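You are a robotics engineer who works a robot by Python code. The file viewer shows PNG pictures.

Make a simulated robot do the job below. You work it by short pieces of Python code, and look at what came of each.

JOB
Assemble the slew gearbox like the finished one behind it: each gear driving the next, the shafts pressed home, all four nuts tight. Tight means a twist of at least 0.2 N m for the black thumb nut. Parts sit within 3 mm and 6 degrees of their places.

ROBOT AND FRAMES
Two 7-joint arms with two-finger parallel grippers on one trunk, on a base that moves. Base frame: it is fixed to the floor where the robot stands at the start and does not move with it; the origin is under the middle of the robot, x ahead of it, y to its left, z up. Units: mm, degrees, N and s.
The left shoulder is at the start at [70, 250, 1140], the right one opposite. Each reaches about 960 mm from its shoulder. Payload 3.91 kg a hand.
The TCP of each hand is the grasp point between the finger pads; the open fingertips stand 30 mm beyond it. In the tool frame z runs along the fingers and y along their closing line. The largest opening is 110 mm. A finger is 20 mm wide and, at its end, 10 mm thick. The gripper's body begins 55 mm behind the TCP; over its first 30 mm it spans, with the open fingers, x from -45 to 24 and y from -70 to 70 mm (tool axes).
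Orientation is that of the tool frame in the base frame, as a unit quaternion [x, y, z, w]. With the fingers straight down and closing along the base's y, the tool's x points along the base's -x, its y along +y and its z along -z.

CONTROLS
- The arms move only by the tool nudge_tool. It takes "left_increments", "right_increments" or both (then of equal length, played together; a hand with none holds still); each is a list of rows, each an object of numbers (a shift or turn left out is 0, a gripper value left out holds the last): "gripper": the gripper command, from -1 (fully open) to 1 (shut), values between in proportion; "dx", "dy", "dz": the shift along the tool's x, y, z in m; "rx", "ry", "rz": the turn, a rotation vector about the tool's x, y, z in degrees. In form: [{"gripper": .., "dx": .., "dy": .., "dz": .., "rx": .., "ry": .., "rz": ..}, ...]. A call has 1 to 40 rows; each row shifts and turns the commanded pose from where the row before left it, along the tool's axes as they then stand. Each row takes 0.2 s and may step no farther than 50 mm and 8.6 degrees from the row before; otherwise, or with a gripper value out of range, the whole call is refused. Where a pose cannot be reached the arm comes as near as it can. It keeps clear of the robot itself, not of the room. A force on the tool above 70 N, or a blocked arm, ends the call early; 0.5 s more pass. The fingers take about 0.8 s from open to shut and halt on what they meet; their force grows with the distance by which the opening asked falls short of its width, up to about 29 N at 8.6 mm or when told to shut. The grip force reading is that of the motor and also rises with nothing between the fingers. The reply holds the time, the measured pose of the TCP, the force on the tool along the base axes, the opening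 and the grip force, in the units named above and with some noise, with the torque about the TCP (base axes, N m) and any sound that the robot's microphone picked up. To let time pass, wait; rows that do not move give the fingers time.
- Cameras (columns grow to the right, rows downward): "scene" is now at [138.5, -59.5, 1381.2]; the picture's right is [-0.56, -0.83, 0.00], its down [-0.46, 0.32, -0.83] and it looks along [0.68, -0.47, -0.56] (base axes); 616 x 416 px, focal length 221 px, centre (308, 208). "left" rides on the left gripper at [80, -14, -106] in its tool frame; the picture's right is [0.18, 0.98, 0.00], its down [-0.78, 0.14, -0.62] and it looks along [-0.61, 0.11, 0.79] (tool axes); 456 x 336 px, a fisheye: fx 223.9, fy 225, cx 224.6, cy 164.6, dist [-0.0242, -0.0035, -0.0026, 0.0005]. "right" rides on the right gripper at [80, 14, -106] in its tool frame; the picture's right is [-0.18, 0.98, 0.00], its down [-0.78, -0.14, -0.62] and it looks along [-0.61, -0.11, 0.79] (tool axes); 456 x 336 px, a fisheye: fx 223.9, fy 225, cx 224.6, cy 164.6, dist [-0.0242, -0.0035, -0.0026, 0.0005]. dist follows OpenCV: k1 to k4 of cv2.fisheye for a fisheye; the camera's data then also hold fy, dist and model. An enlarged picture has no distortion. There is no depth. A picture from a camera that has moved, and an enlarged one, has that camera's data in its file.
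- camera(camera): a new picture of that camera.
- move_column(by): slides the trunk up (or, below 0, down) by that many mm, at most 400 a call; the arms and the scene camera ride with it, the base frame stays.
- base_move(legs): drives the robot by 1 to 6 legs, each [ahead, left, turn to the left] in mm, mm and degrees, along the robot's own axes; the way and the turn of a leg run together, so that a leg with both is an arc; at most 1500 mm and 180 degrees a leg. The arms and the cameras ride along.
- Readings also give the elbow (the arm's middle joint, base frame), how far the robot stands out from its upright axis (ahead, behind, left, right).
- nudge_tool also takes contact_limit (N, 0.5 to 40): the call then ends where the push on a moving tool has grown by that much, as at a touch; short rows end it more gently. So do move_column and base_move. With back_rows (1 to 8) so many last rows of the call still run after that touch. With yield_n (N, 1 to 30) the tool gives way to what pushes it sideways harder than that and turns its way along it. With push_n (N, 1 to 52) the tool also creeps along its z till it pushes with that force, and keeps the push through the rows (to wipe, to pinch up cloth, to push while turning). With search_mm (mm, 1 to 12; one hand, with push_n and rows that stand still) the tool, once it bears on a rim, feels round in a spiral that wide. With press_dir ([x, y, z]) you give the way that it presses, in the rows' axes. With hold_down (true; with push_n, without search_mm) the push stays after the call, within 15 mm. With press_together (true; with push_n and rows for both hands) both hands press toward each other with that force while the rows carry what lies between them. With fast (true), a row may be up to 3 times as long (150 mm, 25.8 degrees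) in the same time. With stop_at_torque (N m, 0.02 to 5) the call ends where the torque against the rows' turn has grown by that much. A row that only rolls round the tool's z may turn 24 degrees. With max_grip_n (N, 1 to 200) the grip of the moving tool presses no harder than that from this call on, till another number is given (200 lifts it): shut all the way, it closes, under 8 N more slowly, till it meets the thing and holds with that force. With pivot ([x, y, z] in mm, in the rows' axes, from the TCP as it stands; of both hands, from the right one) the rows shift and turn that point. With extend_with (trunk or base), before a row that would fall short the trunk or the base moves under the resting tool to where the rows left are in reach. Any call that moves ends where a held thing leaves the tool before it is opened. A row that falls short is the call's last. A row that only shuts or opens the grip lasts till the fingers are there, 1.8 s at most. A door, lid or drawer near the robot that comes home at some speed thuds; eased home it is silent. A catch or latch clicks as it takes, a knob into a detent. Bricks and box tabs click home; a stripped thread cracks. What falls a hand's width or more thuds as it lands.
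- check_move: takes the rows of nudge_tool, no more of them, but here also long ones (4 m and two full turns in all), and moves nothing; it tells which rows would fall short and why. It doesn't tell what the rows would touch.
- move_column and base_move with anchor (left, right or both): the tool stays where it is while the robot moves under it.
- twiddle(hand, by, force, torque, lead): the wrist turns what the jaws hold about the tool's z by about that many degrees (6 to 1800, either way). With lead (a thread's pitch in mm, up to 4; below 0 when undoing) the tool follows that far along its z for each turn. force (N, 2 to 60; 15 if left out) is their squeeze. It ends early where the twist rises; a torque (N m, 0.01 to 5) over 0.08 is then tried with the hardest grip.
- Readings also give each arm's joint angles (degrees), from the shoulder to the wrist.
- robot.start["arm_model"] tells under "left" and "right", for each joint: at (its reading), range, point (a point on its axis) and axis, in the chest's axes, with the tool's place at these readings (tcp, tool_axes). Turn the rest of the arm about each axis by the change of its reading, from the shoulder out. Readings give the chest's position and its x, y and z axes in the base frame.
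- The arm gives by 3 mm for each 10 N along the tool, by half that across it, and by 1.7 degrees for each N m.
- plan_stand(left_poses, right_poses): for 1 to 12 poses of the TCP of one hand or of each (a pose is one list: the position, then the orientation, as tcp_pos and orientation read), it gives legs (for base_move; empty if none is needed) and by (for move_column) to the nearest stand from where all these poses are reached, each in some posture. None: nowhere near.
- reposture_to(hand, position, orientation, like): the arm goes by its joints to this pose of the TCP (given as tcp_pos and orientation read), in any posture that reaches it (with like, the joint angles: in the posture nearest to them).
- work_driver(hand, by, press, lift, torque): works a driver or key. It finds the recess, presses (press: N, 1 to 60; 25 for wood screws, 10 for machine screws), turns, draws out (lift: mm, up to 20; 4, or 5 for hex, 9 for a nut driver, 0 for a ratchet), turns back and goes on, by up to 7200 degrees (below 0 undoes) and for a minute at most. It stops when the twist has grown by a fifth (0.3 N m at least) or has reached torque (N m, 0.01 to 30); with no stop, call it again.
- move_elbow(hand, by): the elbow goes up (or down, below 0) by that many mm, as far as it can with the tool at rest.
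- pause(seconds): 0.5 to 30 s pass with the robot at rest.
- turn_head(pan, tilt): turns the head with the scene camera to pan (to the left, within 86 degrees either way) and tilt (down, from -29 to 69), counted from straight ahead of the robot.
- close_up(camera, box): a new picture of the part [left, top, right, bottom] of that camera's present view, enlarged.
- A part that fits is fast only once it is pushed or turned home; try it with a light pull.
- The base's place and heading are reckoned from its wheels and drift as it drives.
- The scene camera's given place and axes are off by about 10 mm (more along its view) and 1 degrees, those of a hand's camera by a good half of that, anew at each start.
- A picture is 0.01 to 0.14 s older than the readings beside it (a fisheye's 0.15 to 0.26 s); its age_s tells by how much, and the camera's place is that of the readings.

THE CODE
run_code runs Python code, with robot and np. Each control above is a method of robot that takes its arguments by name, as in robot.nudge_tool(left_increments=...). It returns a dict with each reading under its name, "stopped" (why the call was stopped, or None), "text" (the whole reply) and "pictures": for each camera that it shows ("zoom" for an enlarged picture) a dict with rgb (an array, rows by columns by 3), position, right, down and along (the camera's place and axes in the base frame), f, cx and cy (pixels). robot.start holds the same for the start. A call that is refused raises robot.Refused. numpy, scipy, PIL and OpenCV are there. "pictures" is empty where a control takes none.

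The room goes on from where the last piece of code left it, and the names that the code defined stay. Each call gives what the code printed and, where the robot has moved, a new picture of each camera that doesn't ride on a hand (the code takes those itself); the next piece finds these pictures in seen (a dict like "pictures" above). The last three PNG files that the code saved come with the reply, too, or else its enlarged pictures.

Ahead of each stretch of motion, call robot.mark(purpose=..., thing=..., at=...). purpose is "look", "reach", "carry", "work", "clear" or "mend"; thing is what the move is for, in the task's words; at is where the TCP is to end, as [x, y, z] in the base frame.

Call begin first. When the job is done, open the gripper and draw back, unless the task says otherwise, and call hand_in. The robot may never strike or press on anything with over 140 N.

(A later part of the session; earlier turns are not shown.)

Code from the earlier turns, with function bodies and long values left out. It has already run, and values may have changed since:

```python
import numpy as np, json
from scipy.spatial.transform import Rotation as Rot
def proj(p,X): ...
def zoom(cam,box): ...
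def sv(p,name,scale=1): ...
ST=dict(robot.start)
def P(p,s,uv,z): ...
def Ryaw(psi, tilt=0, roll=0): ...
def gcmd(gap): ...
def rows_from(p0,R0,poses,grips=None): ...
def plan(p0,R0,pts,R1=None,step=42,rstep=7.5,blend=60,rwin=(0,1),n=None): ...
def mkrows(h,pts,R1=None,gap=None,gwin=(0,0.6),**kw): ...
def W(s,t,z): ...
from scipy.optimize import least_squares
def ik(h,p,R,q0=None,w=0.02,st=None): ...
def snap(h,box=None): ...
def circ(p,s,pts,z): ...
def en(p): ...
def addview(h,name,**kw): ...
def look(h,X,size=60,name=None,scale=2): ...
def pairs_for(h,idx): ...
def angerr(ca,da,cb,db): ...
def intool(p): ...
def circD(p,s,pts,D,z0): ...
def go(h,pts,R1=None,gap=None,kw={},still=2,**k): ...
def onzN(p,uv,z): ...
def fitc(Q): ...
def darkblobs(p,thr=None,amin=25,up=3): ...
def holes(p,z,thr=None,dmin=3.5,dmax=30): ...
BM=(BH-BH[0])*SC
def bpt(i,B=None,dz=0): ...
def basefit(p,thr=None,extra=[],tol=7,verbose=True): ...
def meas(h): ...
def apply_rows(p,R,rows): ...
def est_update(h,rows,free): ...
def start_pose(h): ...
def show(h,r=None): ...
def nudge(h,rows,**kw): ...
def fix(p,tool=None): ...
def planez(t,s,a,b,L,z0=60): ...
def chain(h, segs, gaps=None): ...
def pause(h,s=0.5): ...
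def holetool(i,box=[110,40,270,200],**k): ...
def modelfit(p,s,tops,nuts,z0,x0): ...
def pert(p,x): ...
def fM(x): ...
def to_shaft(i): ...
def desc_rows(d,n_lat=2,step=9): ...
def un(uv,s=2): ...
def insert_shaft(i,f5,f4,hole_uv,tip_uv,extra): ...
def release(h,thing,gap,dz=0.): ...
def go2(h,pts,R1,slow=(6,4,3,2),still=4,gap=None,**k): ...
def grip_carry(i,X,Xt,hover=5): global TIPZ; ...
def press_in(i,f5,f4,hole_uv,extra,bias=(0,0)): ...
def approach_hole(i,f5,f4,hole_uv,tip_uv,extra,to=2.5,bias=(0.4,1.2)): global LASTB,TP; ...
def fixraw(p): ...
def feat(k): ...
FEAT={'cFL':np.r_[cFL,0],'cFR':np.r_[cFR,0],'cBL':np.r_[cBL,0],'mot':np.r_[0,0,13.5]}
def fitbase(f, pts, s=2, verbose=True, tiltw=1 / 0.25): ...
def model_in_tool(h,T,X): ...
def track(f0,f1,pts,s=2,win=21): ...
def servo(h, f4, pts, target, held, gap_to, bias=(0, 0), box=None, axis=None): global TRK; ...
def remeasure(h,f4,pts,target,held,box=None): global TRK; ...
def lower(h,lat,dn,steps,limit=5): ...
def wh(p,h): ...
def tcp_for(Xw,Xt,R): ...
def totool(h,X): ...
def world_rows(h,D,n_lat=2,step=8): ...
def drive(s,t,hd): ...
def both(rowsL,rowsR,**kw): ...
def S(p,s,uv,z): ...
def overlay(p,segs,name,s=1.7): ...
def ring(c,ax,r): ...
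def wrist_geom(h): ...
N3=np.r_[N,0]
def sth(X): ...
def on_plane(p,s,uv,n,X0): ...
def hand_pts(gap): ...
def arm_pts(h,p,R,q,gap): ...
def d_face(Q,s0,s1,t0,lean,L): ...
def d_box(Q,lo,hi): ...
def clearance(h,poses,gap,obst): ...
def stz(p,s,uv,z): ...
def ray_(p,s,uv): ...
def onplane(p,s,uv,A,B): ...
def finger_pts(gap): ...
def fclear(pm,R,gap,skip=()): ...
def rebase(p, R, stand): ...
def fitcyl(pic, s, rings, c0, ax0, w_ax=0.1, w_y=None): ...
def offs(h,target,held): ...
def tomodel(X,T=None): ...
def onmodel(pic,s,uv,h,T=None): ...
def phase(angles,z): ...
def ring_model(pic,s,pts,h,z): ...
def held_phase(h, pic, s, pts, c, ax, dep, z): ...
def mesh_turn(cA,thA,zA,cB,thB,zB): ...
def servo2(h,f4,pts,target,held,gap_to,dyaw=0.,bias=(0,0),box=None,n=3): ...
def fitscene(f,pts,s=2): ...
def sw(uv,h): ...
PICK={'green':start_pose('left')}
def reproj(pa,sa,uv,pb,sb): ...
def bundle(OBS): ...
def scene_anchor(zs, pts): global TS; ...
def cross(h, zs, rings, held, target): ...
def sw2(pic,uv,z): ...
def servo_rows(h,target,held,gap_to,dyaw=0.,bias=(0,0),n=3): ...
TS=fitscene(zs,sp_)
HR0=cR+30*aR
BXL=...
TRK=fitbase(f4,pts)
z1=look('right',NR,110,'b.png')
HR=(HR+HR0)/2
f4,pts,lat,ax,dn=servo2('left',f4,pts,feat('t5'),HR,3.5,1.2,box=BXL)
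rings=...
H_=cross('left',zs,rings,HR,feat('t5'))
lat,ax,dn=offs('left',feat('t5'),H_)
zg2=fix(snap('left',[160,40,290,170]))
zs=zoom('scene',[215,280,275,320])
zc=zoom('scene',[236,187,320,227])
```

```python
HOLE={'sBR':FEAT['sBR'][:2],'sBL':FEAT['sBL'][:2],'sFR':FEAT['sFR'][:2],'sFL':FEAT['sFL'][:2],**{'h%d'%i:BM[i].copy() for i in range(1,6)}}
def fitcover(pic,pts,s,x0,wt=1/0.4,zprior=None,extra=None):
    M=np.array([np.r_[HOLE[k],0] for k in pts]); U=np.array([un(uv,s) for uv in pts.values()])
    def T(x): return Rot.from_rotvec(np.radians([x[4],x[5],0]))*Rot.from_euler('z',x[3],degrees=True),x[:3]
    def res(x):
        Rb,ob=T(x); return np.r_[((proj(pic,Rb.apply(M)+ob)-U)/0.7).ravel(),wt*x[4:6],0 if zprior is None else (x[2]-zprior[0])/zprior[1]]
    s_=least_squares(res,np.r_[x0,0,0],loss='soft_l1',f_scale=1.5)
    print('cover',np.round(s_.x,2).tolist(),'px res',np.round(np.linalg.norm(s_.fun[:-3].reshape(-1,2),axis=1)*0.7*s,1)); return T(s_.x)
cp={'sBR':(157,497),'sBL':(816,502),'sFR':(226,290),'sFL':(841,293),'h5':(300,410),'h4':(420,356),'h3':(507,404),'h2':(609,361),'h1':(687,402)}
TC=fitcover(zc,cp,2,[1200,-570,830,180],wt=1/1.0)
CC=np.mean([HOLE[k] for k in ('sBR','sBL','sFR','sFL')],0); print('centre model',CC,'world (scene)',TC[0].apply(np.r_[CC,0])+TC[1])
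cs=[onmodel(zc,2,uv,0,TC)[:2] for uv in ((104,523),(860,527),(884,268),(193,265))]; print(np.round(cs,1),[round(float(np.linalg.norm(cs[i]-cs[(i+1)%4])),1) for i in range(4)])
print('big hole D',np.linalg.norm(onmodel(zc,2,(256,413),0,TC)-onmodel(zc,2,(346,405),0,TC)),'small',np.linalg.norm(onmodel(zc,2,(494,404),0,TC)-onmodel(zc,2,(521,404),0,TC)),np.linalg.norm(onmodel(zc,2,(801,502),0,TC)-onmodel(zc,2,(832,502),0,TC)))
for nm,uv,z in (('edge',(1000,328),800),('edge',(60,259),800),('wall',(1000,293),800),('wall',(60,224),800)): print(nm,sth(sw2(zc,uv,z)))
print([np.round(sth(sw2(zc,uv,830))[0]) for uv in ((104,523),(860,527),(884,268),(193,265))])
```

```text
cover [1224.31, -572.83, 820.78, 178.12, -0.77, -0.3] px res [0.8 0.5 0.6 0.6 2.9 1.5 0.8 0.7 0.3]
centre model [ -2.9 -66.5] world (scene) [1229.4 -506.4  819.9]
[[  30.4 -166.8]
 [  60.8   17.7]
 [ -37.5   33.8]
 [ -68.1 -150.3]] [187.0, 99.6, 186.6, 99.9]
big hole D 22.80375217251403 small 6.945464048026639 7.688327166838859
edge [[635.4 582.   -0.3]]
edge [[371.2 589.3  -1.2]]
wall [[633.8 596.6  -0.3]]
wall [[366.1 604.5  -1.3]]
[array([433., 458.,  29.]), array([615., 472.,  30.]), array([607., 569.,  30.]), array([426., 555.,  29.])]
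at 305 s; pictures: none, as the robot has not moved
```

```python
nt=[(357,282),(417,285),(469,322),(498,380),(496,440),(464,493),(412,518),(354,515),(300,482),(271,425),(270,367),(299,311)]
cN,D=circ(z1,2,nt,809.5); print(cN,D,circ(z1,2,[(362,261),(417,264),(471,298),(305,291)],799.5))
Q=np.array([P(z1,2,uv,809.5)[:2] for uv in nt]); th,q=phase(np.arctan2(*(Q-cN).T[::-1]),12); print('lobe angle',np.degrees(th),q)
print('track',P(z1,2,(325,720),825),P(z1,2,(522,652),825))
CV=TRK[0].apply(tomodel(TC[0].apply(np.r_[CC,0])+TC[1],TS))+TRK[1]; hd=np.degrees((TS[0].inv()*TC[0]).as_rotvec()[2]+TRK[0].as_rotvec()[2])-99.6; print(CV,sth(CV),hd)
RC=Ryaw(hd%360,0,0); print(RC.apply([0,1,0]))
for roll in (-4,4):
    R=Ryaw(hd%360,0,roll); p=tcp_for(CV+[0,0,-1],[0,0,21],R); q,e=ik('left',p,R,[78,15,-78,30,80,-80,100]); print(roll,sth(p+R.apply([0,0,-190])),np.round(q),round(e,1))
```

```text
[  622.1 -1093.4] 26.45126910330158 (array([  621.6, -1094. ]), np.float64(27.54332203208036))
lobe angle 1.8011500128835207 0.9756378784037277
track [  596.5 -1112.5   825. ] [  619.4 -1120.7   825. ]
[1227.5 -503.6  815.4] [[514.9 527.8  15.4]] 78.37910682235079
[-1.   0.2  0. ]
-4 [[513.8 542.5 224.9]] [ 80. -15. -81.   6.  78. -84.  99.] 6.7
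4 [[516.  513.1 224.9]] [ 78.  -3. -82.  32.  75. -81. 113.] 0.0
at 305 s; pictures: none, as the robot has not moved
```

```python
release('left','red gear',27)
p0=start_pose('left')[0]; RC=Ryaw(78.4,0,4); ph=np.r_[CV[:2],0]-N3*25+[0,0,915]
# turn the long way round (through heading 0) so that joint 7 stays in range
def plan_yaw(h,pts,yaw0,yaw1,R1,n,rwin=(0,1),blend=45):
    p0,R0=start_pose(h); ps=plan(p0,R0,pts,R0,n=n,blend=blend); w=np.minimum(np.minimum(np.arange(1,n+1),np.arange(n,0,-1))/3.,1); u=np.cumsum(w)/w.sum()
    A0=Rot.from_euler('z',-yaw0,degrees=True)*R0; A1=Rot.from_euler('z',-yaw1,degrees=True)*R1; rv=(A0.inv()*A1).as_rotvec(); out=[]
    for (p,_),x in zip(ps,u):
        f=np.clip((x-rwin[0])/(rwin[1]-rwin[0]),0,1); out.append((p,Rot.from_euler('z',yaw0+(yaw1-yaw0)*f,degrees=True)*A0*Rot.from_rotvec(rv*f)))
    return out
def rows_g(h,ps,gap=None,gwin=(0.2,0.8)):
    g0=ST[h+'_finger_gap']; n=len(ps)
    gr=None if gap is None else [None if (i+1)/n<=gwin[0] else gcmd(g0+(gap-g0)*np.clip(((i+1)/n-gwin[0])/(gwin[1]-gwin[0]),0,1)) for i in range(n)]
    return rows_from(*start_pose(h),ps,gr)
ps=plan_yaw('left',[p0+[0,0,70],ph+[-60,0,60],ph],-95.85,78.4,RC,28,rwin=(0.07,1))
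print(max(np.degrees((ps[i][1].inv()*ps[i+1][1]).magnitude()) for i in range(len(ps)-1)))
rowsL=rows_g('left',ps,110,(0.2,0.7))+[{}]*3
RN=Ryaw(-103.2); rowsR=mkrows('right',[np.r_[cN,865],np.r_[cN,847.5]],RN,step=8,rstep=4,blend=15,rwin=(0,0.6))
robot.mark(purpose='reach',thing='clear cover',at=[float(CV[0]),float(CV[1]),843.])
r=both(rowsL,rowsR)
if r:
    fl=fix(snap('left')); sv(fl,'a.png',2)
    fc=fix(snap('left',[120,20,330,190])); sv(fc,'b.png',2)
    z1=look('right',np.r_[cN,806],80,'c.png')
```

```text
left t 306.0 pos [ 850.24 -441.34  911.29] yaw -95.91 lean [ -1.22 -11.44] F [1.0, -0.3, -0.1] T [-0.02, -0.03, 0.01] gap 27.5 gf 0.2 stopped: None
   innov [-0.  -1.3  0.8] [0.08, 0.06, 0.17]
   meanF [-0.07, 0.77, -0.5]
7.209900867143885
left t 312.3 pos [1203.63 -494.73  914.37] yaw 78.58 lean [ 3.93 -0.68] F [0.6, -0.4, 0.2] T [-0.01, 0.02, -0.01] gap 110.1 gf 0.0 stopped: None
    [79.7, 5.1, -73.5, 50.8, 69.8, -91.9, 122.0] [359.8 148.4] 1077.3
right t 312.3 pos [  624.63 -1094.24   847.29] yaw -103.21 lean [0.   0.03] F [0.4, -0.4, 0.3] T [-0.01, 0.02, 0.01] gap 41.7 gf 0.0 stopped: None
    [81.9, 129.2, -106.3, 130.7, -101.3, 69.5, -73.8] [1340.7 -226.4] 1172.7
at 312 s; pictures: scene, a.png, b.png, c.png
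```

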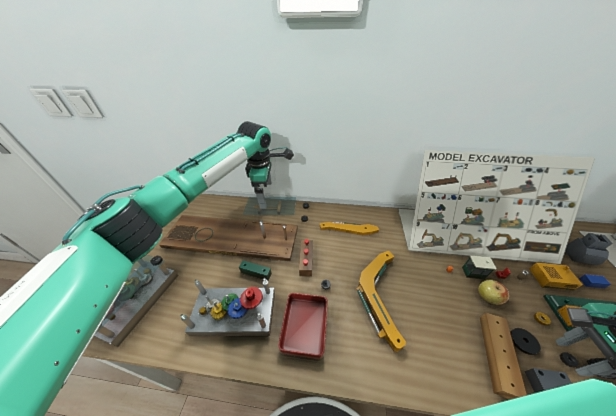

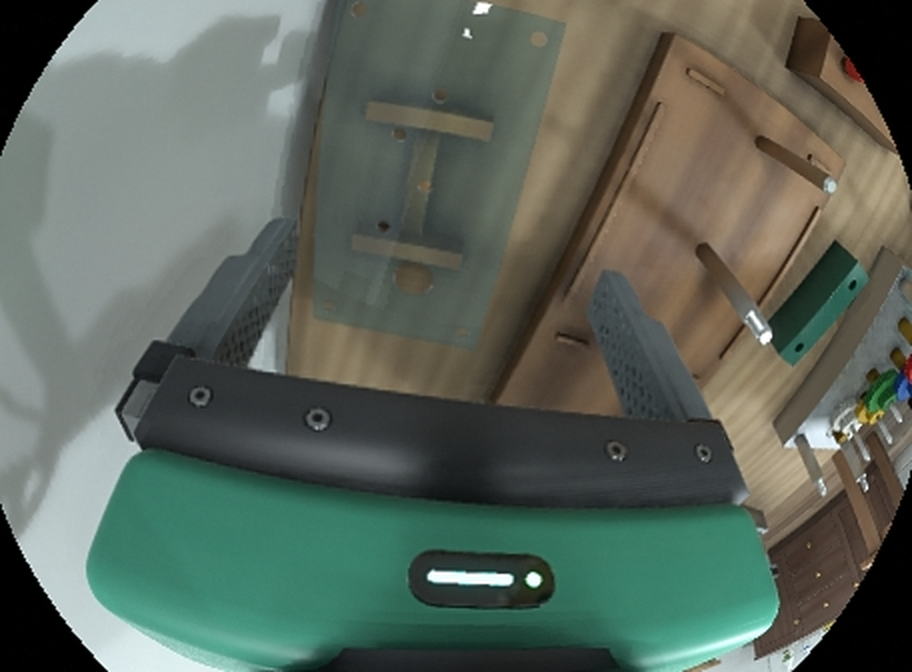

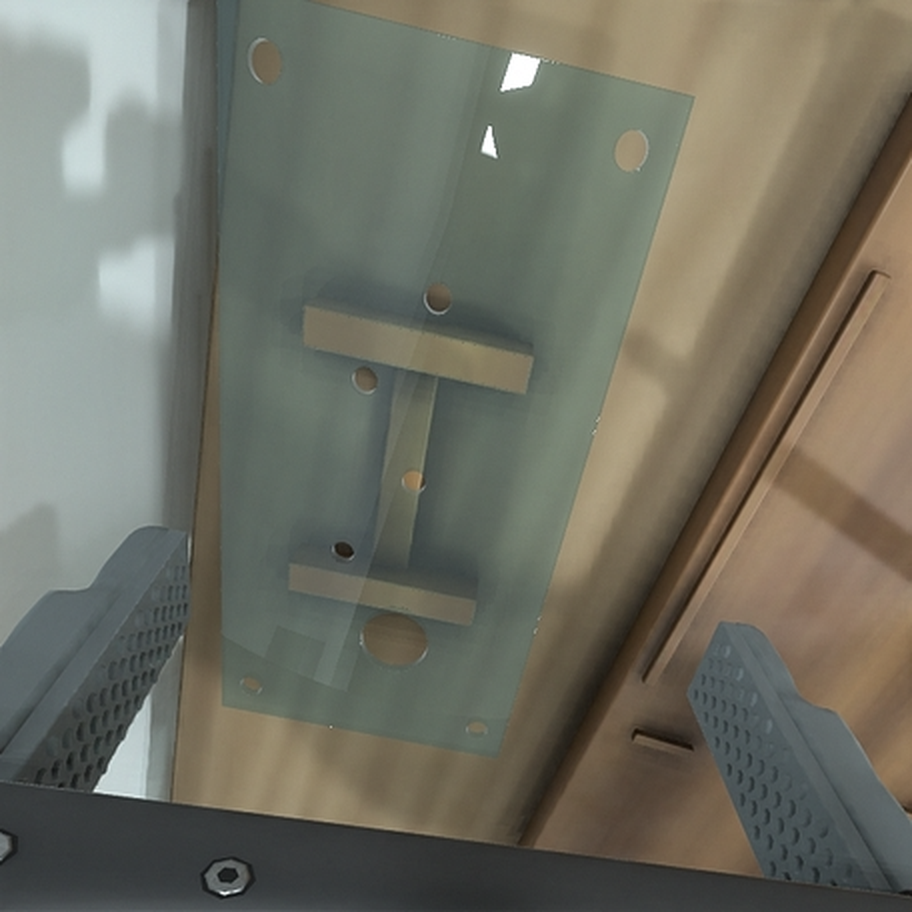

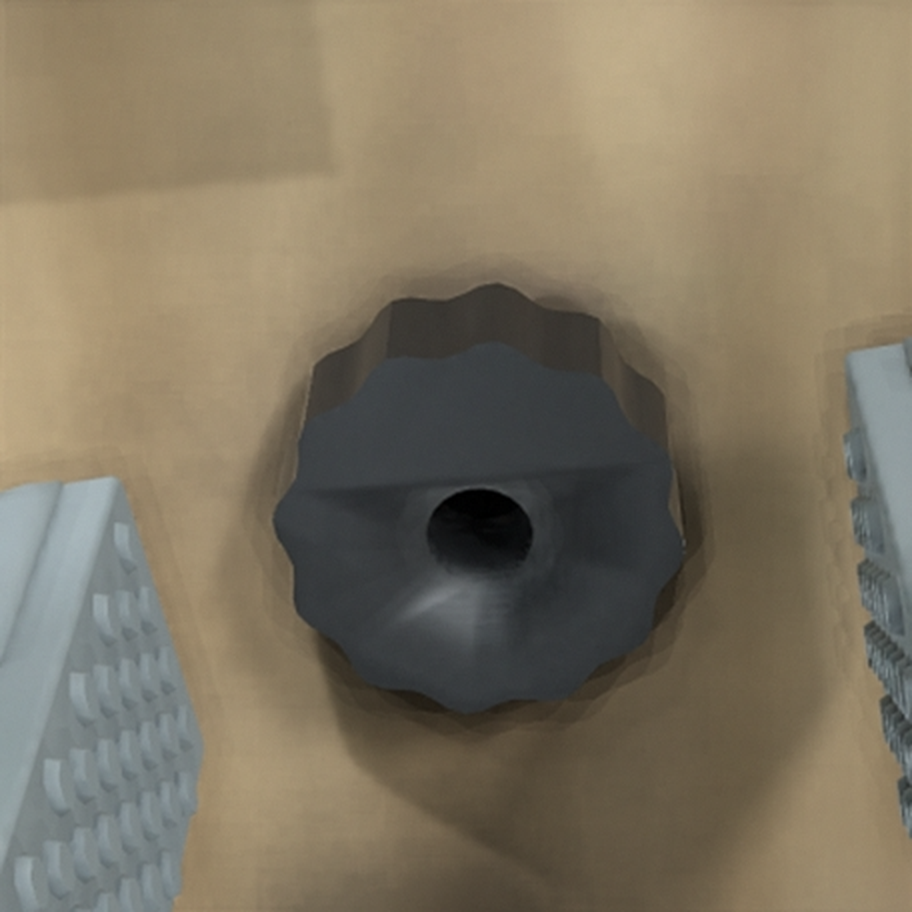

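```python
cp={'sFL':(265,61),'sBL':(632,150),'h1':(438,299),'h2':(364,380),'h3':(413,482),'h4':(343,551),'h5':(394,640),'sFR':(251,684),'sBR':(477,728)}
TC=fitcover(fc,cp,2,[1224,-570,822,178]); CV=TC[0].apply(np.r_[CC,0])+TC[1]; hd=np.degrees(TC[0].as_rotvec()[2])-99.6; print(CV,sth(CV),hd%360)
cs=[onmodel(fc,2,uv,0,TC)[:2] for uv in ((695,97),(499,756),(222,705))]; print(np.round(cs,1),np.linalg.norm(cs[0]-cs[1]),np.linalg.norm(cs[1]-cs[2]),'centre',(cs[0]+cs[2])/2,'heading',np.degrees(np.arctan2(*(cs[1]-cs[0])[::-1])))
for uv in ((172,800),(190,560),(207,360),(218,270)): print('edge',np.round(sth(P(fc,2,uv,799))[0],1))
nt=[(492,343),(594,374),(667,452),(683,551),(652,636),(572,695),(468,711),(370,682),(298,610),(274,516),(306,423),(391,360)]
cN,D=circ(z1,2,nt,809.5); print(cN,D,circ(z1,2,[(496,284),(597,319),(661,394),(393,300),(316,365)],799.5),circ(z1,2,[(428,532),(532,537),(482,489),(479,577)],809.5))
zw=zoom('scene',[262,150,322,205]); sv(zw,'a.png',2)
zl=fix(snap('left',[20,0,190,170])); sv(zl,'b.png',2)
```

```text
cover [1221.3, -567.93, 816.94, 177.58, -0.1, -0.04] px res [0.6 1.  0.8 1.  0.9 0.1 0.8 0.5 0.4]
[1227.  -501.6  816.8] [[513.1 526.8  16.8]] 77.9789112050656
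[[  61.9   17. ]
 [  31.7 -166.5]
 [ -68.2 -151.1]] 186.0445907299412 101.11582789382867 centre [ -3.1 -67. ] heading -99.34343633865102
edge [341.  593.5  -1. ]
edge [459.5 590.   -1. ]
edge [524.3 587.5  -1. ]
edge [547.5 585.8  -1. ]
[  622.1 -1095.8] 26.43171088233241 (array([  621.9, -1096. ]), np.float64(26.355695257366243)) (array([  622.1, -1095.5]), np.float64(6.4873566969963505))
at 312 s; pictures: a.png, b.png
```

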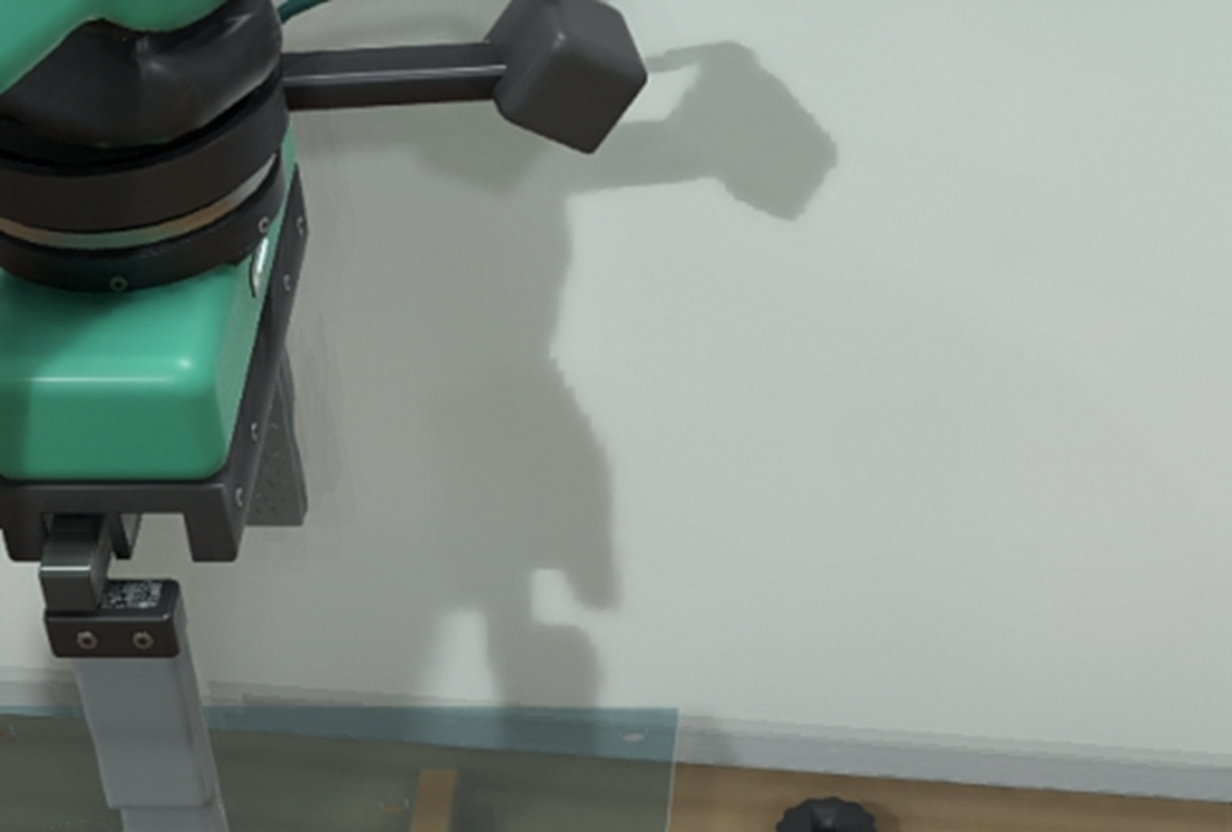

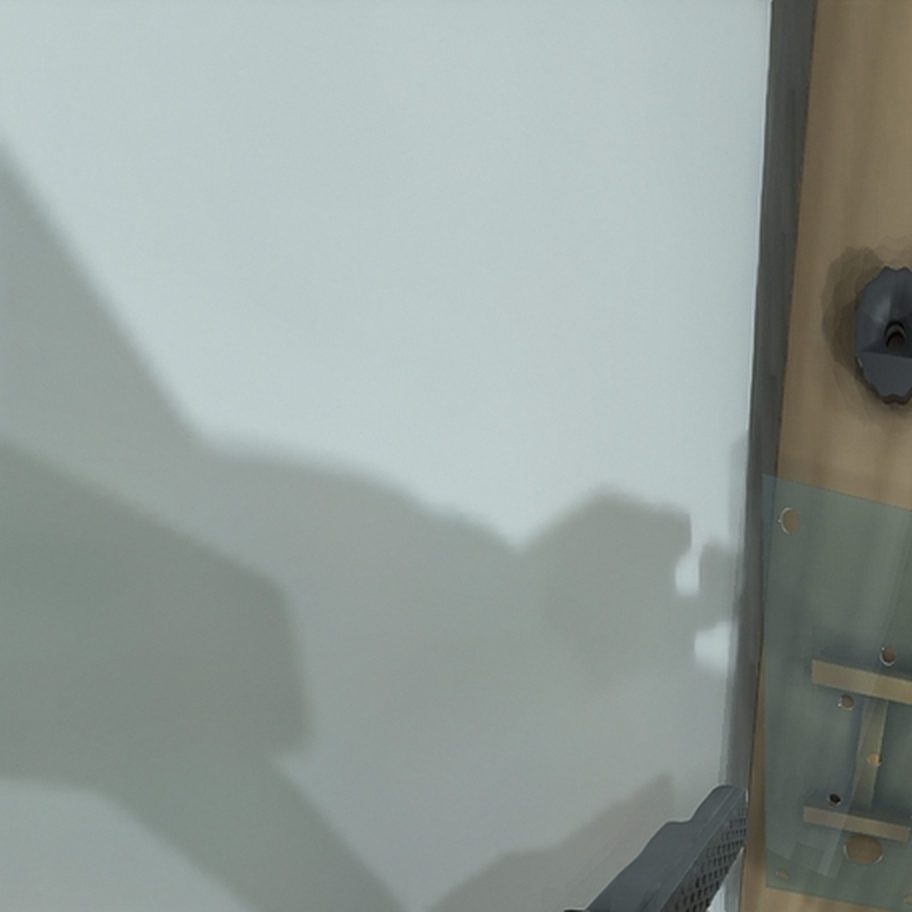

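```python
TCs=fitcover(zc,{'sBR':(157,497),'sBL':(816,502),'sFR':(226,290),'sFL':(841,293),'h5':(300,410),'h3':(507,404),'h2':(609,361),'h1':(687,402)},2,[1200,-570,830,180],wt=1/1.0)
def scene2hand(o,d): Rm=TC[0]*TCs[0].inv(); return Rm.apply(o-TCs[1])+TC[1],Rm.apply(d)
# re-anchor on the cover hole seen in this zoom
o,d=scene2hand(*ray_(zw,2,(634,737))); print('hole check',o+d*(816.9-o[2])/d[2],TC[0].apply(np.r_[HOLE['sFL'],0])+TC[1])
for a_,b_ in (((620,606),(690,512)),((533,571),(676,590)),((445,609),(697,665))):
    o1,d1=scene2hand(*ray_(zw,2,a_)); o2,d2=ray_(zl,2,b_); k=np.linalg.lstsq(np.c_[d1,-d2],o2-o1,rcond=None)[0]
    print(np.round(sth(o1+k[0]*d1)[0]),np.round(sth(o2+k[1]*d2)[0]))
for roll in (4,6):
    R=Ryaw(78.1,0,roll); p=tcp_for(CV-[0,0,1.5],[0,0,21],R); X=sth(R.apply(np.array([[x,-y,z] for x in (-12,12) for y,z in ((65,30),(70,3),(70,-55),(70,-85))]+[[24,-56,-55],[-24,-56,-55]]))+p); print(roll,X[:,1].max(),np.round(X[:,1]),np.round(X[:,2].min()))
```

```text
cover [1224.29, -572.83, 820.77, 178.12, -0.78, -0.25] px res [0.9 0.5 0.6 0.7 2.6 0.8 0.8 0.2]
hole check [1249.  -590.5  816.9] [1249.3 -590.4  817. ]
[586. 600.  37.] [586. 600.  37.]
[564. 602.  46.] [564. 602.  46.]
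[539. 602.  33.] [538. 602.  33.]
4 596.0664631771948 [591. 594. 590. 588. 593. 596. 592. 590. 579. 576.] 11.0
6 595.229440519524 [591. 594. 588. 584. 593. 595. 589. 586. 576. 573.] 13.0
at 312 s; pictures: none, as the robot has not moved
```

```python
RC=Ryaw(78.1,0,4); pg=tcp_for(CV-[0,0,1.5]-N3*1.2,[0,0,21],RC); ph=pg+[0,0,22]; print(pg)
rowsL=mkrows('left',[ph+[0,0,18],ph],RC,step=12,blend=18)+[{}]*4
dR=np.r_[cN,832.3]-start_pose('right')[0]; print(dR); rowsR=world_rows('right',dR,2,5)
r=both(rowsL,rowsR)
fc=fix(snap('left',[90,10,360,230])); sv(fc,'a.png',2)
z1=fix(snap('right',[165,65,295,195])); sv(z1,'b.png',2)
```

```text
[1224.4 -501.   836.3]
[ -2.6  -1.5 -15. ]
left t 314.8 pos [1224.71 -501.48  859.32] yaw 78.19 lean [ 3.87 -0.86] F [0.7, -0.1, 0.2] T [-0.01, 0.0, 0.02] gap 110.1 gf 0.0 stopped: None
    [78.1, 0.1, -76.8, 38.8, 70.9, -85.0, 115.8] [390.4 157.9] 1068.1
right t 314.8 pos [  621.7  -1096.14   832.02] yaw -103.23 lean [-0.02  0.05] F [-0.4, 0.0, -0.3] T [-0.01, 0.01, -0.03] gap 41.7 gf 0.1 stopped: None
    [81.3, 128.6, -108.9, 129.8, -102.9, 66.8, -73.7] [1339.4 -223.6] 1174.6
at 315 s; pictures: scene, a.png, b.png
```

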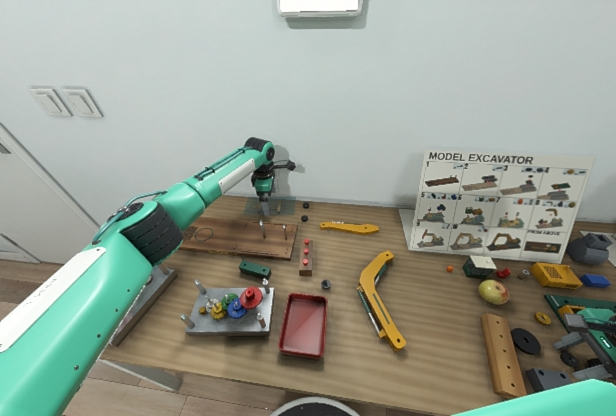

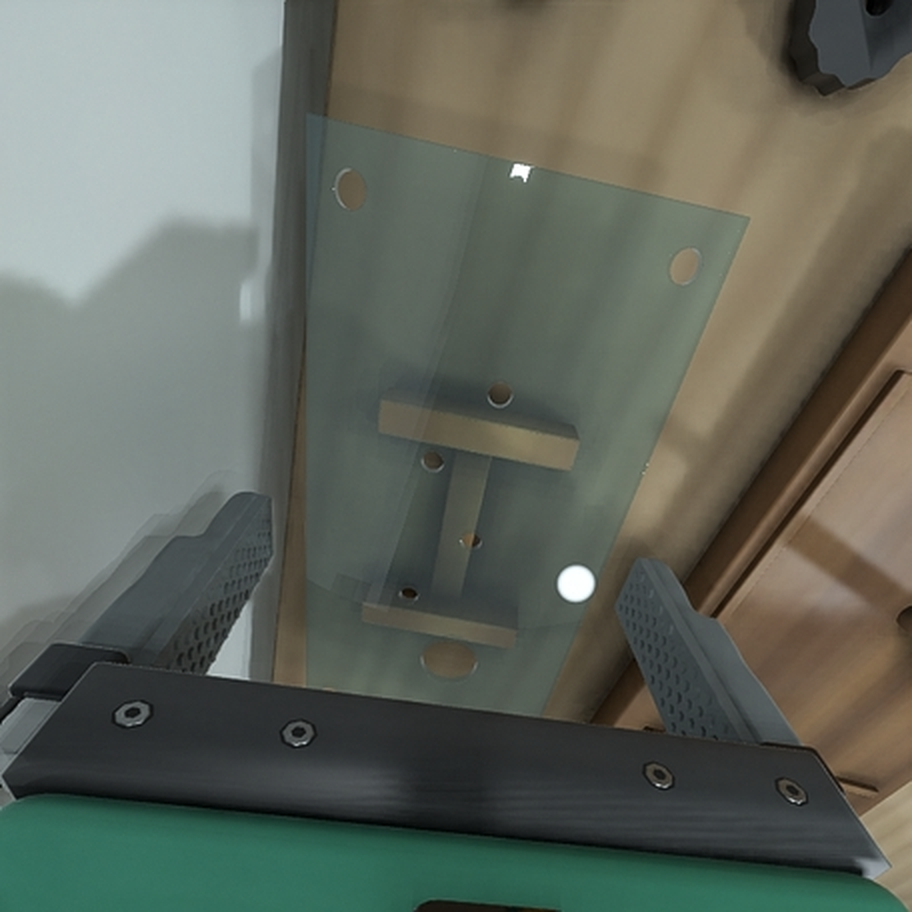

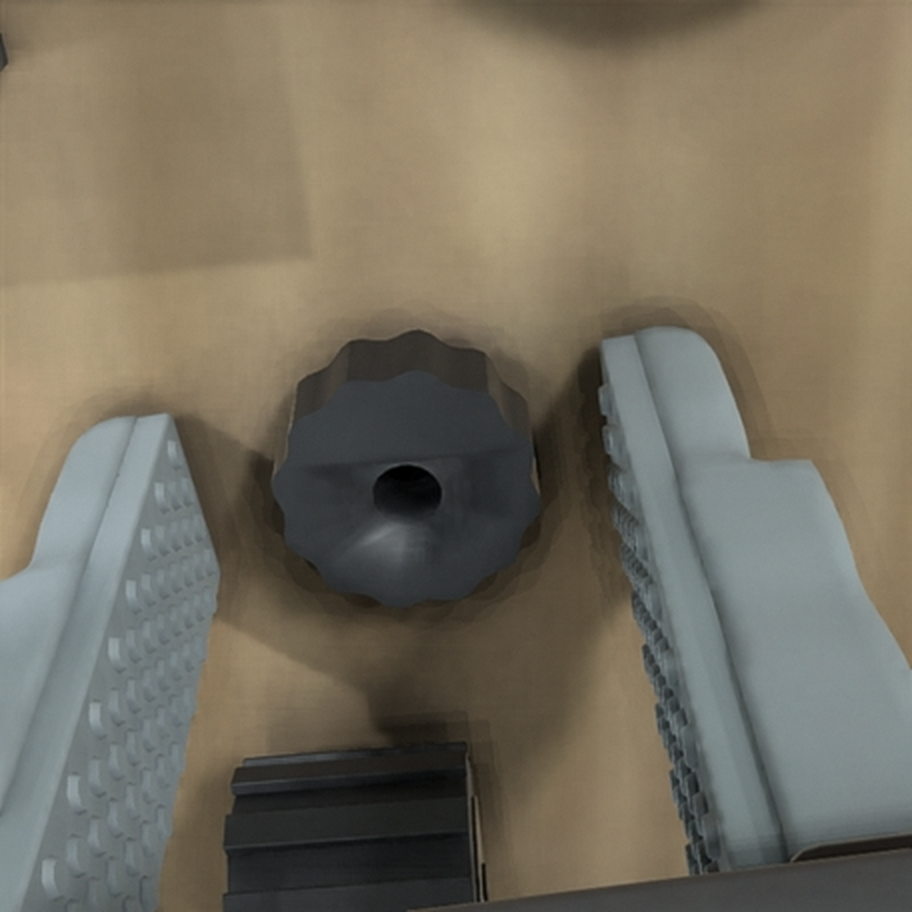

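```python
cp={'sFL':(350,189),'sBL':(685,266),'h1':(500,395),'h2':(432,461),'h3':(470,542),'h4':(408,594),'h5':(448,661)}
TC=fitcover(fc,cp,2,[1221,-568,817,177.6]); CV=TC[0].apply(np.r_[CC,0])+TC[1]; print(CV,totool('left',CV),np.degrees(TC[0].as_rotvec()[2])-99.6)
c1,c2=[onmodel(fc,2,uv,0,TC)[:2] for uv in ((307,113),(750,217))]; print(c1,c2,np.linalg.norm(c1-c2),(c1+c2)/2,(HOLE['sFL']+HOLE['sBL'])/2)
for uv in ((307,400),(307,600),(683,370),(600,580)): print(np.round(totool('left',TC[0].apply(onmodel(fc,2,uv,0,TC))+TC[1]),1))
nt=[(413,371),(483,391),(531,441),(541,504),(520,559),(468,596),(401,606),(336,587),(288,541),(272,482),(294,421),(347,381)]
nb=[(416,330),(485,351),(350,340),(299,380)]
cNt,aNt=fitcyl(intool(z1),2,[(nt,13.2,0),(nb,13.2,10)],[0,0,23],[0,0,1],w_ax=5)
```

```text
cover [1221.71, -567.42, 816.53, 177.71, 0.15, -0.01] px res [0.5 0.8 1.  0.5 0.9 0.3 0.4]
[1227.3 -501.1  816.7] [-1.   0.5 42.7] 78.11135040085438
[-36.8  33.5] [61.8 17.2] 99.98859766411812 [12.5 25.4] [10.7 14.6]
[ 33.2 -49.3  46.3]
[-37.6 -49.2  46. ]
[60.4 49.7 39.5]
[-5.7 51.2 39.1]
top [0.7, 0.93, 22.0] axis [-0.003, 0.005, 1.0] dtilt [-0.3 -0.2] rms mm 0.158
at 315 s; pictures: none, as the robot has not moved
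```

```python
robot.mark(purpose='reach',thing='clear cover',at=[float(x) for x in pg])
dn=start_pose('left')[1].inv().apply([0,0,-1.])
r=lower('left',np.array([-0.8,0,0]),dn,[2,4,5,5,4,2,1],limit=5)
if r['stopped'] is None:
    r=both([dict(gripper=1.)],[dict(gripper=1.)],max_grip_n=25)
    fc=fix(snap('left',[90,10,360,230])); sv(fc,'a.png',2); PICK['cover']=start_pose('left')
    z1=fix(snap('right',[180,80,280,180])); sv(z1,'b.png',2); PICK['nut']=start_pose('right')
```

```text
left t 316.6 pos [1225.43 -500.35  836.68] yaw 78.24 lean [ 3.85 -0.89] F [-0.3, 0.4, 0.3] T [-0.03, 0.0, 0.01] gap 110.1 gf 0.1 stopped: None
   innov [1.1 0.7 0.7] [-0.04, 0.09, -0.15]
went down 22.6 of 23.0
left t 317.6 pos [1225.42 -500.53  836.5 ] yaw 78.26 lean [ 3.88 -0.93] F [-0.2, 0.1, 1.0] T [-0.04, -0.03, -0.06] gap 99.5 gf 22.7 stopped: None
    [76.5, -0.5, -76.9, 37.2, 69.8, -83.0, 114.9] [401.5 157.4] 1053.1
right t 317.6 pos [  621.51 -1096.29   832.09] yaw -103.21 lean [-0.09  0.16] F [0.7, 0.3, -1.0] T [0.01, 0.03, -0.04] gap 24.1 gf 22.5 stopped: None
    [81.2, 128.5, -108.7, 129.7, -102.5, 67.0, -73.9] [1344.7 -222.3] 1170.8
at 318 s; pictures: scene, a.png, b.png
```

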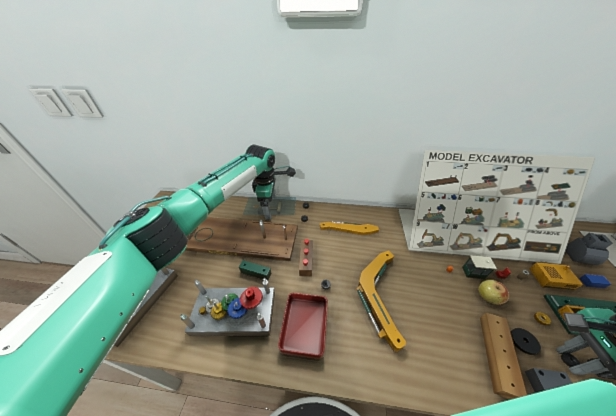

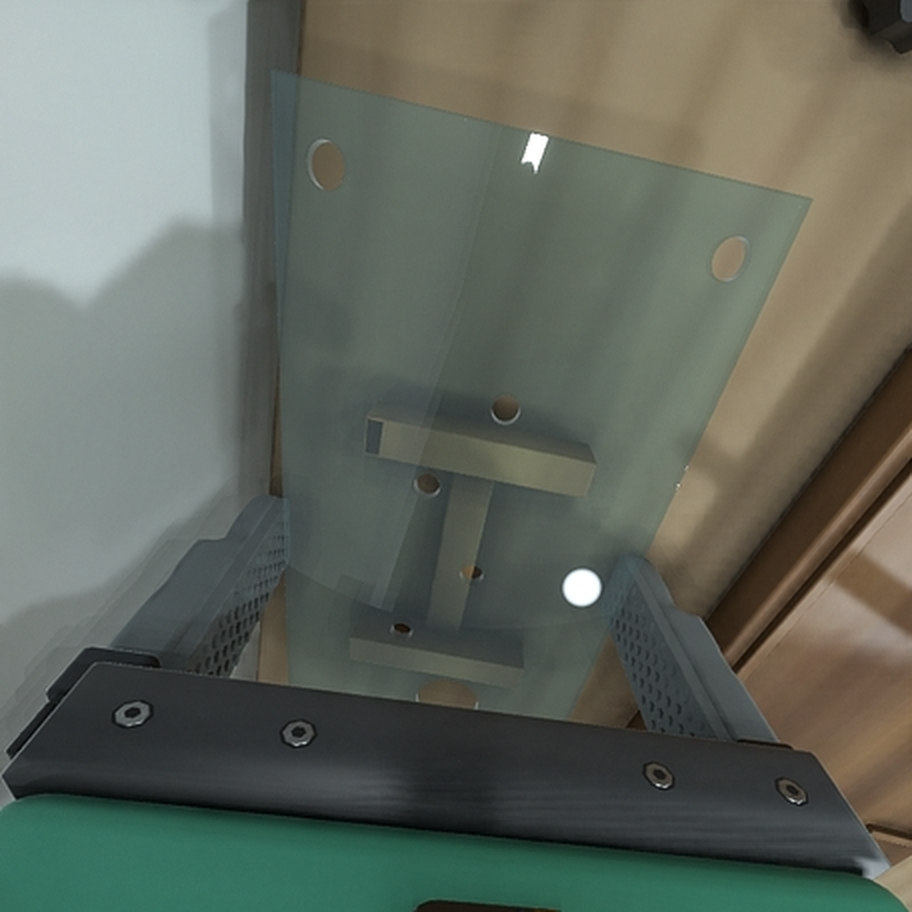

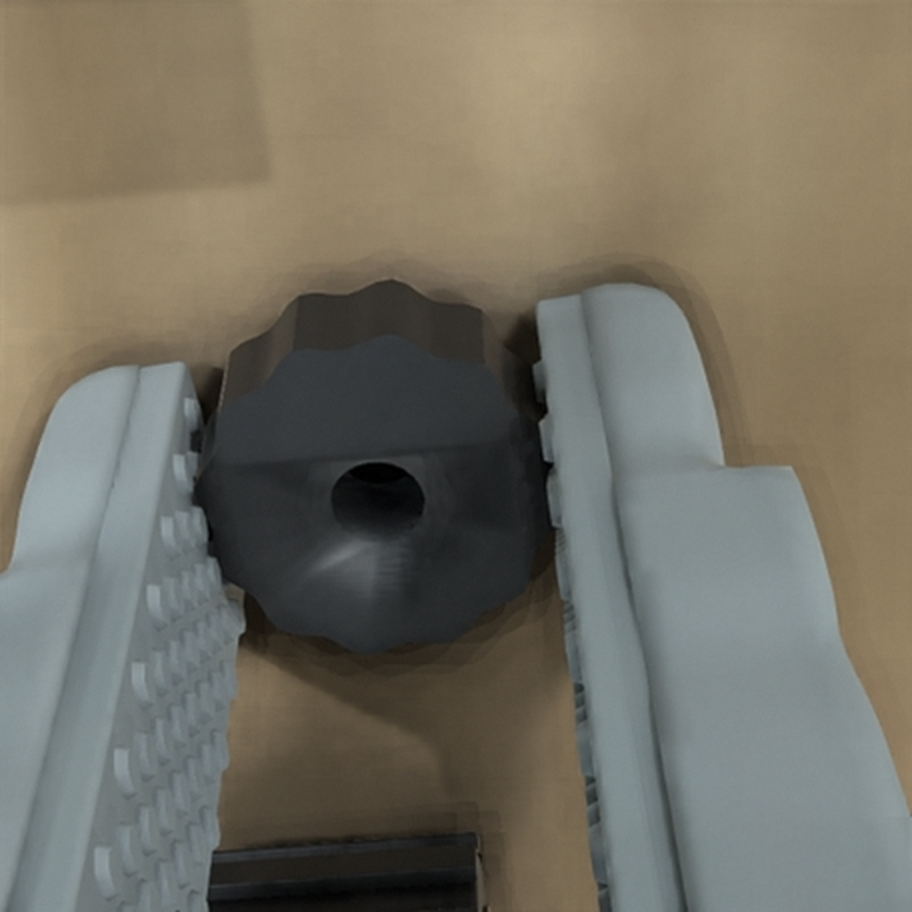

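```python
cp={'sFL':(326,165),'sBL':(730,259),'h1':(505,410),'h2':(427,485),'h3':(471,574),'h4':(401,629)}
TC=fitcover(fc,cp,2,[1221,-568,817,177.6])
p0,R0=start_pose('left'); TCt=(R0.inv()*TC[0],R0.inv().apply(TC[1]-p0))     # cover model -> tool
def cover_pose(h_top,T=None):
    T=T or TRK; R=T[0]*TCt[0].inv(); return T[0].apply([0,0,h_top])+T[1]-R.apply(TCt[1]),R
TRK=(Rot.from_euler('z',-0.35,degrees=True),np.array([856.,-324.8,828.]))
pc,Rc=cover_pose(78); print(pc,Rc.apply([0,0,1]),np.degrees(np.arctan2(*(-Rc.apply([1,0,0]))[1::-1])))
ps=plan_yaw('left',[p0+[0,0,122]-N3*30,W(510,330,962),pc+[0,0,35],pc+[0,0,10]],78.26,-100,Rc,33,rwin=(0.27,0.95),blend=40)
print(max(np.degrees((ps[i][1].inv()*ps[i+1][1]).magnitude()) for i in range(len(ps)-1)))
cor=np.array([[61.9,17,0],[31.7,-166.5,0],[-68.2,-151.1,0],[-37.5,33.5,0]])
for p,R in ps[::2]:
    X=sth(R.apply(TCt[0].apply(cor)+TCt[1])+p); print(np.round(sth(p)[0]),'t max %.0f min %.0f h %.0f'%(X[:,1].max(),X[:,1].min(),X[:,2].min()),end=' | ')
dnL=Rc.inv().apply([0,0,-1.]); rowsL=rows_g('left',ps)+[dict(zip(('dx','dy','dz'),map(float,dnL*s_/1000))) for s_ in (5,3,2)]+[{}]*4
p0=start_pose('right')[0]; rowsR=mkrows('right',[p0+[0,0,115],W(1150,215,955),W(950,245,960)],Ryaw(-103),step=30,blend=40)
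print(len(rowsL),robot.check_move(left_increments=rowsL,right_increments=rowsR+[{}]*(len(rowsL)-len(rowsR)))['text'])
```

```text
cover [1221.11, -568.49, 817.46, 177.77, -0.01, 0.08] px res [0.5 0.6 0.3 0.2 0.7 0.7]
[ 854.  -392.9  925.1] [-0.1  0.  -1. ] -99.85422484206295
8.449559266346709
[512. 524.  42.] t max 583 min 468 h 22 | [512. 517.  67.] t max 576 min 462 h 48 | [512. 510.  98.] t max 569 min 454 h 78 | [512. 502. 128.] t max 561 min 446 h 109 | [512. 483. 152.] t max 541 min 427 h 133 | [512. 452. 159.] t max 519 min 389 h 140 | [511. 421. 160.] t max 509 min 335 h 141 | [511. 389. 161.] t max 491 min 289 h 142 | [511. 358. 161.] t max 464 min 252 h 142 | [510. 326. 162.] t max 428 min 223 h 143 | [510. 295. 162.] t max 390 min 197 h 143 | [510. 263. 161.] t max 366 min 157 h 142 | [510. 232. 161.] t max 334 min 125 h 142 | [511. 200. 161.] t max 293 min 103 h 142 | [511. 169. 160.] t max 244 min 90 h 141 | [511. 140. 150.] t max 198 min 78 h 131 | [511. 138. 135.] t max 197 min 76 h 116 | 40 every row is in reach
at 318 s; pictures: scene
```

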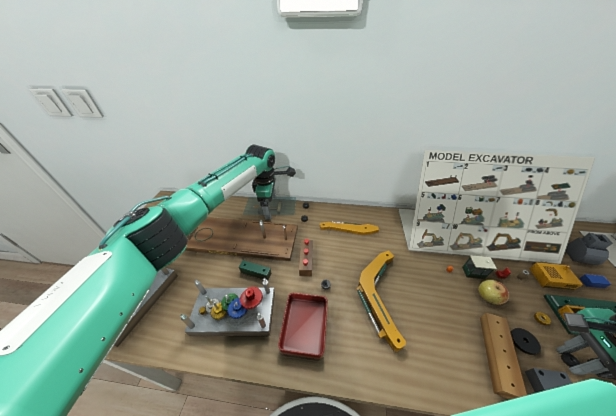

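```python
robot.mark(purpose='carry',thing='clear cover',at=[float(x) for x in pc-[0,0,27]])
r=both(rowsL,rowsR)
if r:
    print(r['stopped'],r.get('heard'))
    fc=fix(snap('left',[110,0,350,200])); sv(fc,'a.png',2)
    zs=zoom('scene',[170,265,285,342]); sv(zs,'b.png',2)
```

```text
left t 325.7 pos [ 853.46 -391.68  923.1 ] yaw -99.88 lean [-4.01  0.8 ] F [0.2, 0.2, 0.0] T [-0.03, -0.01, 0.02] gap 99.5 gf 23.3 stopped: None
    [77.6, 39.9, -81.3, 128.1, 86.7, -97.3, -12.5] [164.9   9. ] 1074.9
right t 325.7 pos [ 837.43 -843.95  957.62] yaw -102.93 lean [-0.03 -0.11] F [0.4, 0.7, 0.0] T [0.01, -0.02, 0.02] gap 24.1 gf 22.4 stopped: None
    [79.4, 75.4, -77.0, 135.5, -90.3, 94.0, -17.4] [1300.6  129.8] 1126.1
None None
at 326 s; pictures: scene, a.png, b.png
```

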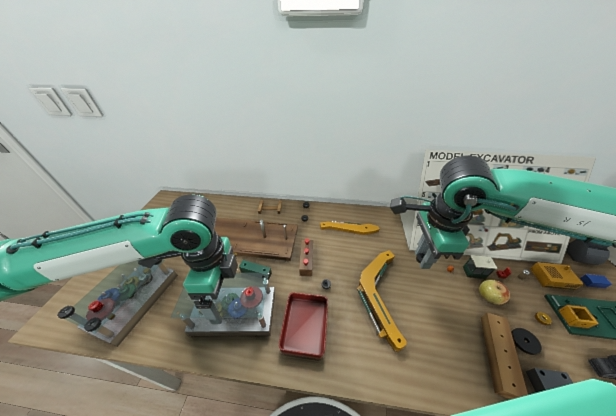

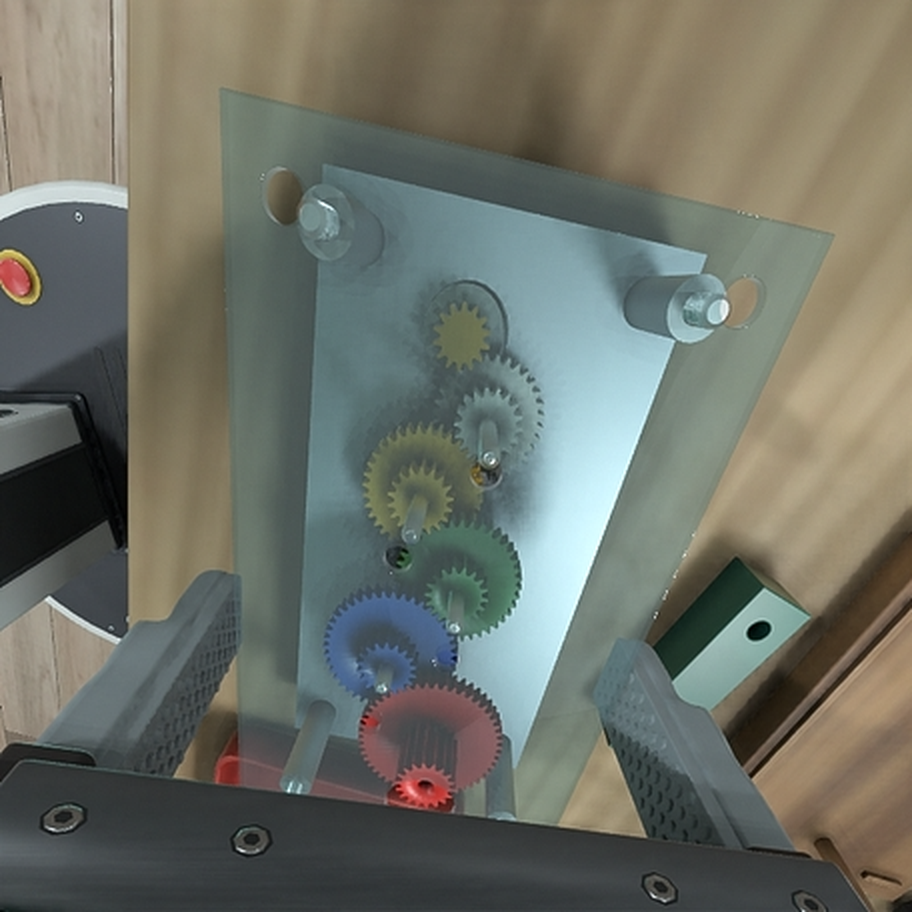

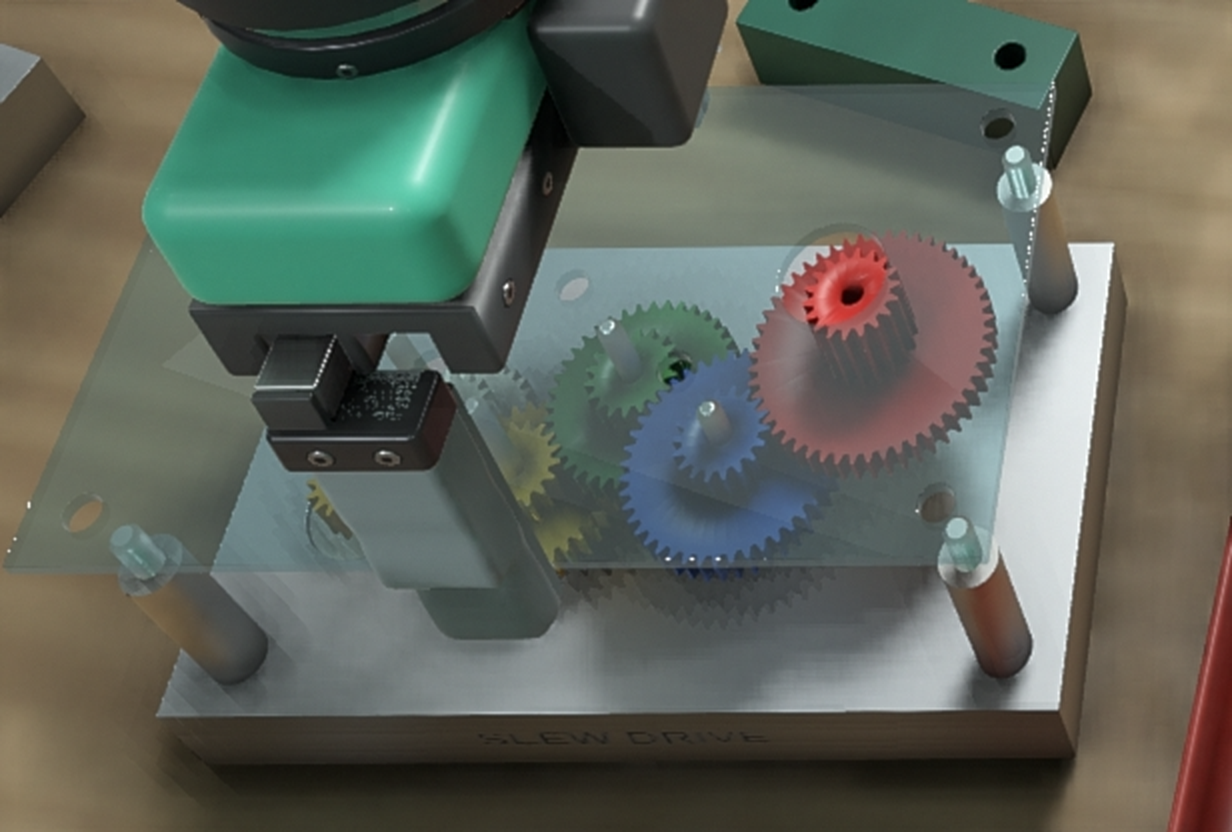

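```python
bpts={'cFL':(323,163),'cBL':(706,254),'sFL':(313,216),'sBL':(718,312),'mot':(461,336),'t1':(489,459),'t2':(411,537),'t3':(454,628),'t4':(382,688)}
TRK=fitbase(fc,bpts)
cp={'sFL':(283,196),'sBL':(744,302),'h1':(485,475),'h2':(398,557),'h3':(441,660),'h4':(369,722)}
TC=fitcover(fc,cp,2,[856,-325,905,0],wt=1/1.0)
def report(TC,TB):
    o={k:np.round(tomodel(TC[0].apply(np.r_[HOLE[k],0])+TC[1],TB)-np.r_[HOLE[k],0],1).tolist() for k in ('sFL','sBL','sFR','sBR','h3','h5')}
    print(o,'yaw %.2f'%np.degrees((TB[0].inv()*TC[0]).as_rotvec()[2]))
report(TC,TRK)
p0,R0=start_pose('left'); report((R0*TCt[0],R0.apply(TCt[1])+p0),TRK)
TS=fitscene(zs,{'sFL':(124,539),'sBR':(1016,157),'sFR':(958,529),'t3':(607,327),'t4':(708,410),'cFL':(157,716),'cFR':(1061,710),'cBR':(1113,242)})
for hh in (75,76,77):
    print(hh,{k:np.round(onmodel(zs,2,uv,hh,TS)[:2]-HOLE[k],1).tolist() for k,uv in {'sFL':(85,511),'sFR':(937,501),'sBR':(998,123),'h3':(573,285),'h4':(677,367)}.items()})
```

```text
base [ 856.37 -325.17  827.8    -0.44    0.1     0.42] px res [0.4 1.  1.9 0.6 1.4 0.6 1.1 0.8 0.2]
cover [855.54, -323.54, 904.34, -0.32, 0.08, -1.37] px res [0.5 0.8 1.2 1.9 6.7 0.6]
{'sFL': [-1.4, 1.7, 75.6], 'sBL': [-1.4, 1.9, 78.1], 'sFR': [-1.1, 1.6, 74.8], 'sBR': [-1.1, 1.8, 77.3], 'h3': [-1.3, 1.8, 76.6], 'h5': [-1.1, 1.7, 76.4]} yaw 0.12
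{'sFL': [-1.4, 1.6, 76.0], 'sBL': [-1.4, 1.7, 76.6], 'sFR': [-1.2, 1.6, 76.1], 'sBR': [-1.2, 1.7, 76.6], 'h3': [-1.3, 1.7, 76.4], 'h5': [-1.3, 1.7, 76.4]} yaw 0.07
base [857.1, -328.84, 828.02, -0.14, -0.69, -0.55] px res [0.5 1.7 0.8 1.1 1.2 1.  2.2 0.5]
75 {'sFL': [0.5, 2.2], 'sFR': [0.6, 1.9], 'sBR': [0.7, 1.9], 'h3': [0.4, 2.3], 'h4': [0.6, 2.1]}
76 {'sFL': [-0.0, 1.7], 'sFR': [0.1, 1.8], 'sBR': [0.1, 1.8], 'h3': [-0.2, 2.0], 'h4': [0.1, 1.8]}
77 {'sFL': [-0.5, 1.1], 'sFR': [-0.3, 1.6], 'sBR': [-0.5, 1.7], 'h3': [-0.7, 1.6], 'h4': [-0.4, 1.5]}
at 326 s; pictures: none, as the robot has not moved
```

```python
fc2=fix(snap('left',[110,0,350,200])); print(track(fc,fc2,{k:bpts[k] for k in ('cFL','cBL','sFL','sBL','t1')}))
za=look('left',TRK[0].apply(feat('sFL'))+TRK[1],44,'a.png'); zb_=look('left',TRK[0].apply(feat('sBL'))+TRK[1],44,'b.png')
zs2=zoom('scene',[230,296,281,330]); sv(zs2,'c.png',2)
```

```text
{'cFL': (np.float64(322.97778232898213), np.float64(162.89562397783607)), 'cBL': (np.float64(706.0097572502937), np.float64(254.02377348466655)), 'sFL': (np.float64(313.14365826331095), np.float64(216.14993601875364)), 'sBL': (np.float64(718.0182934534541), np.float64(311.88819830372154)), 't1': (np.float64(489.0548921219526), np.float64(458.80705291396015))}
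at 326 s; pictures: a.png, b.png, c.png
```

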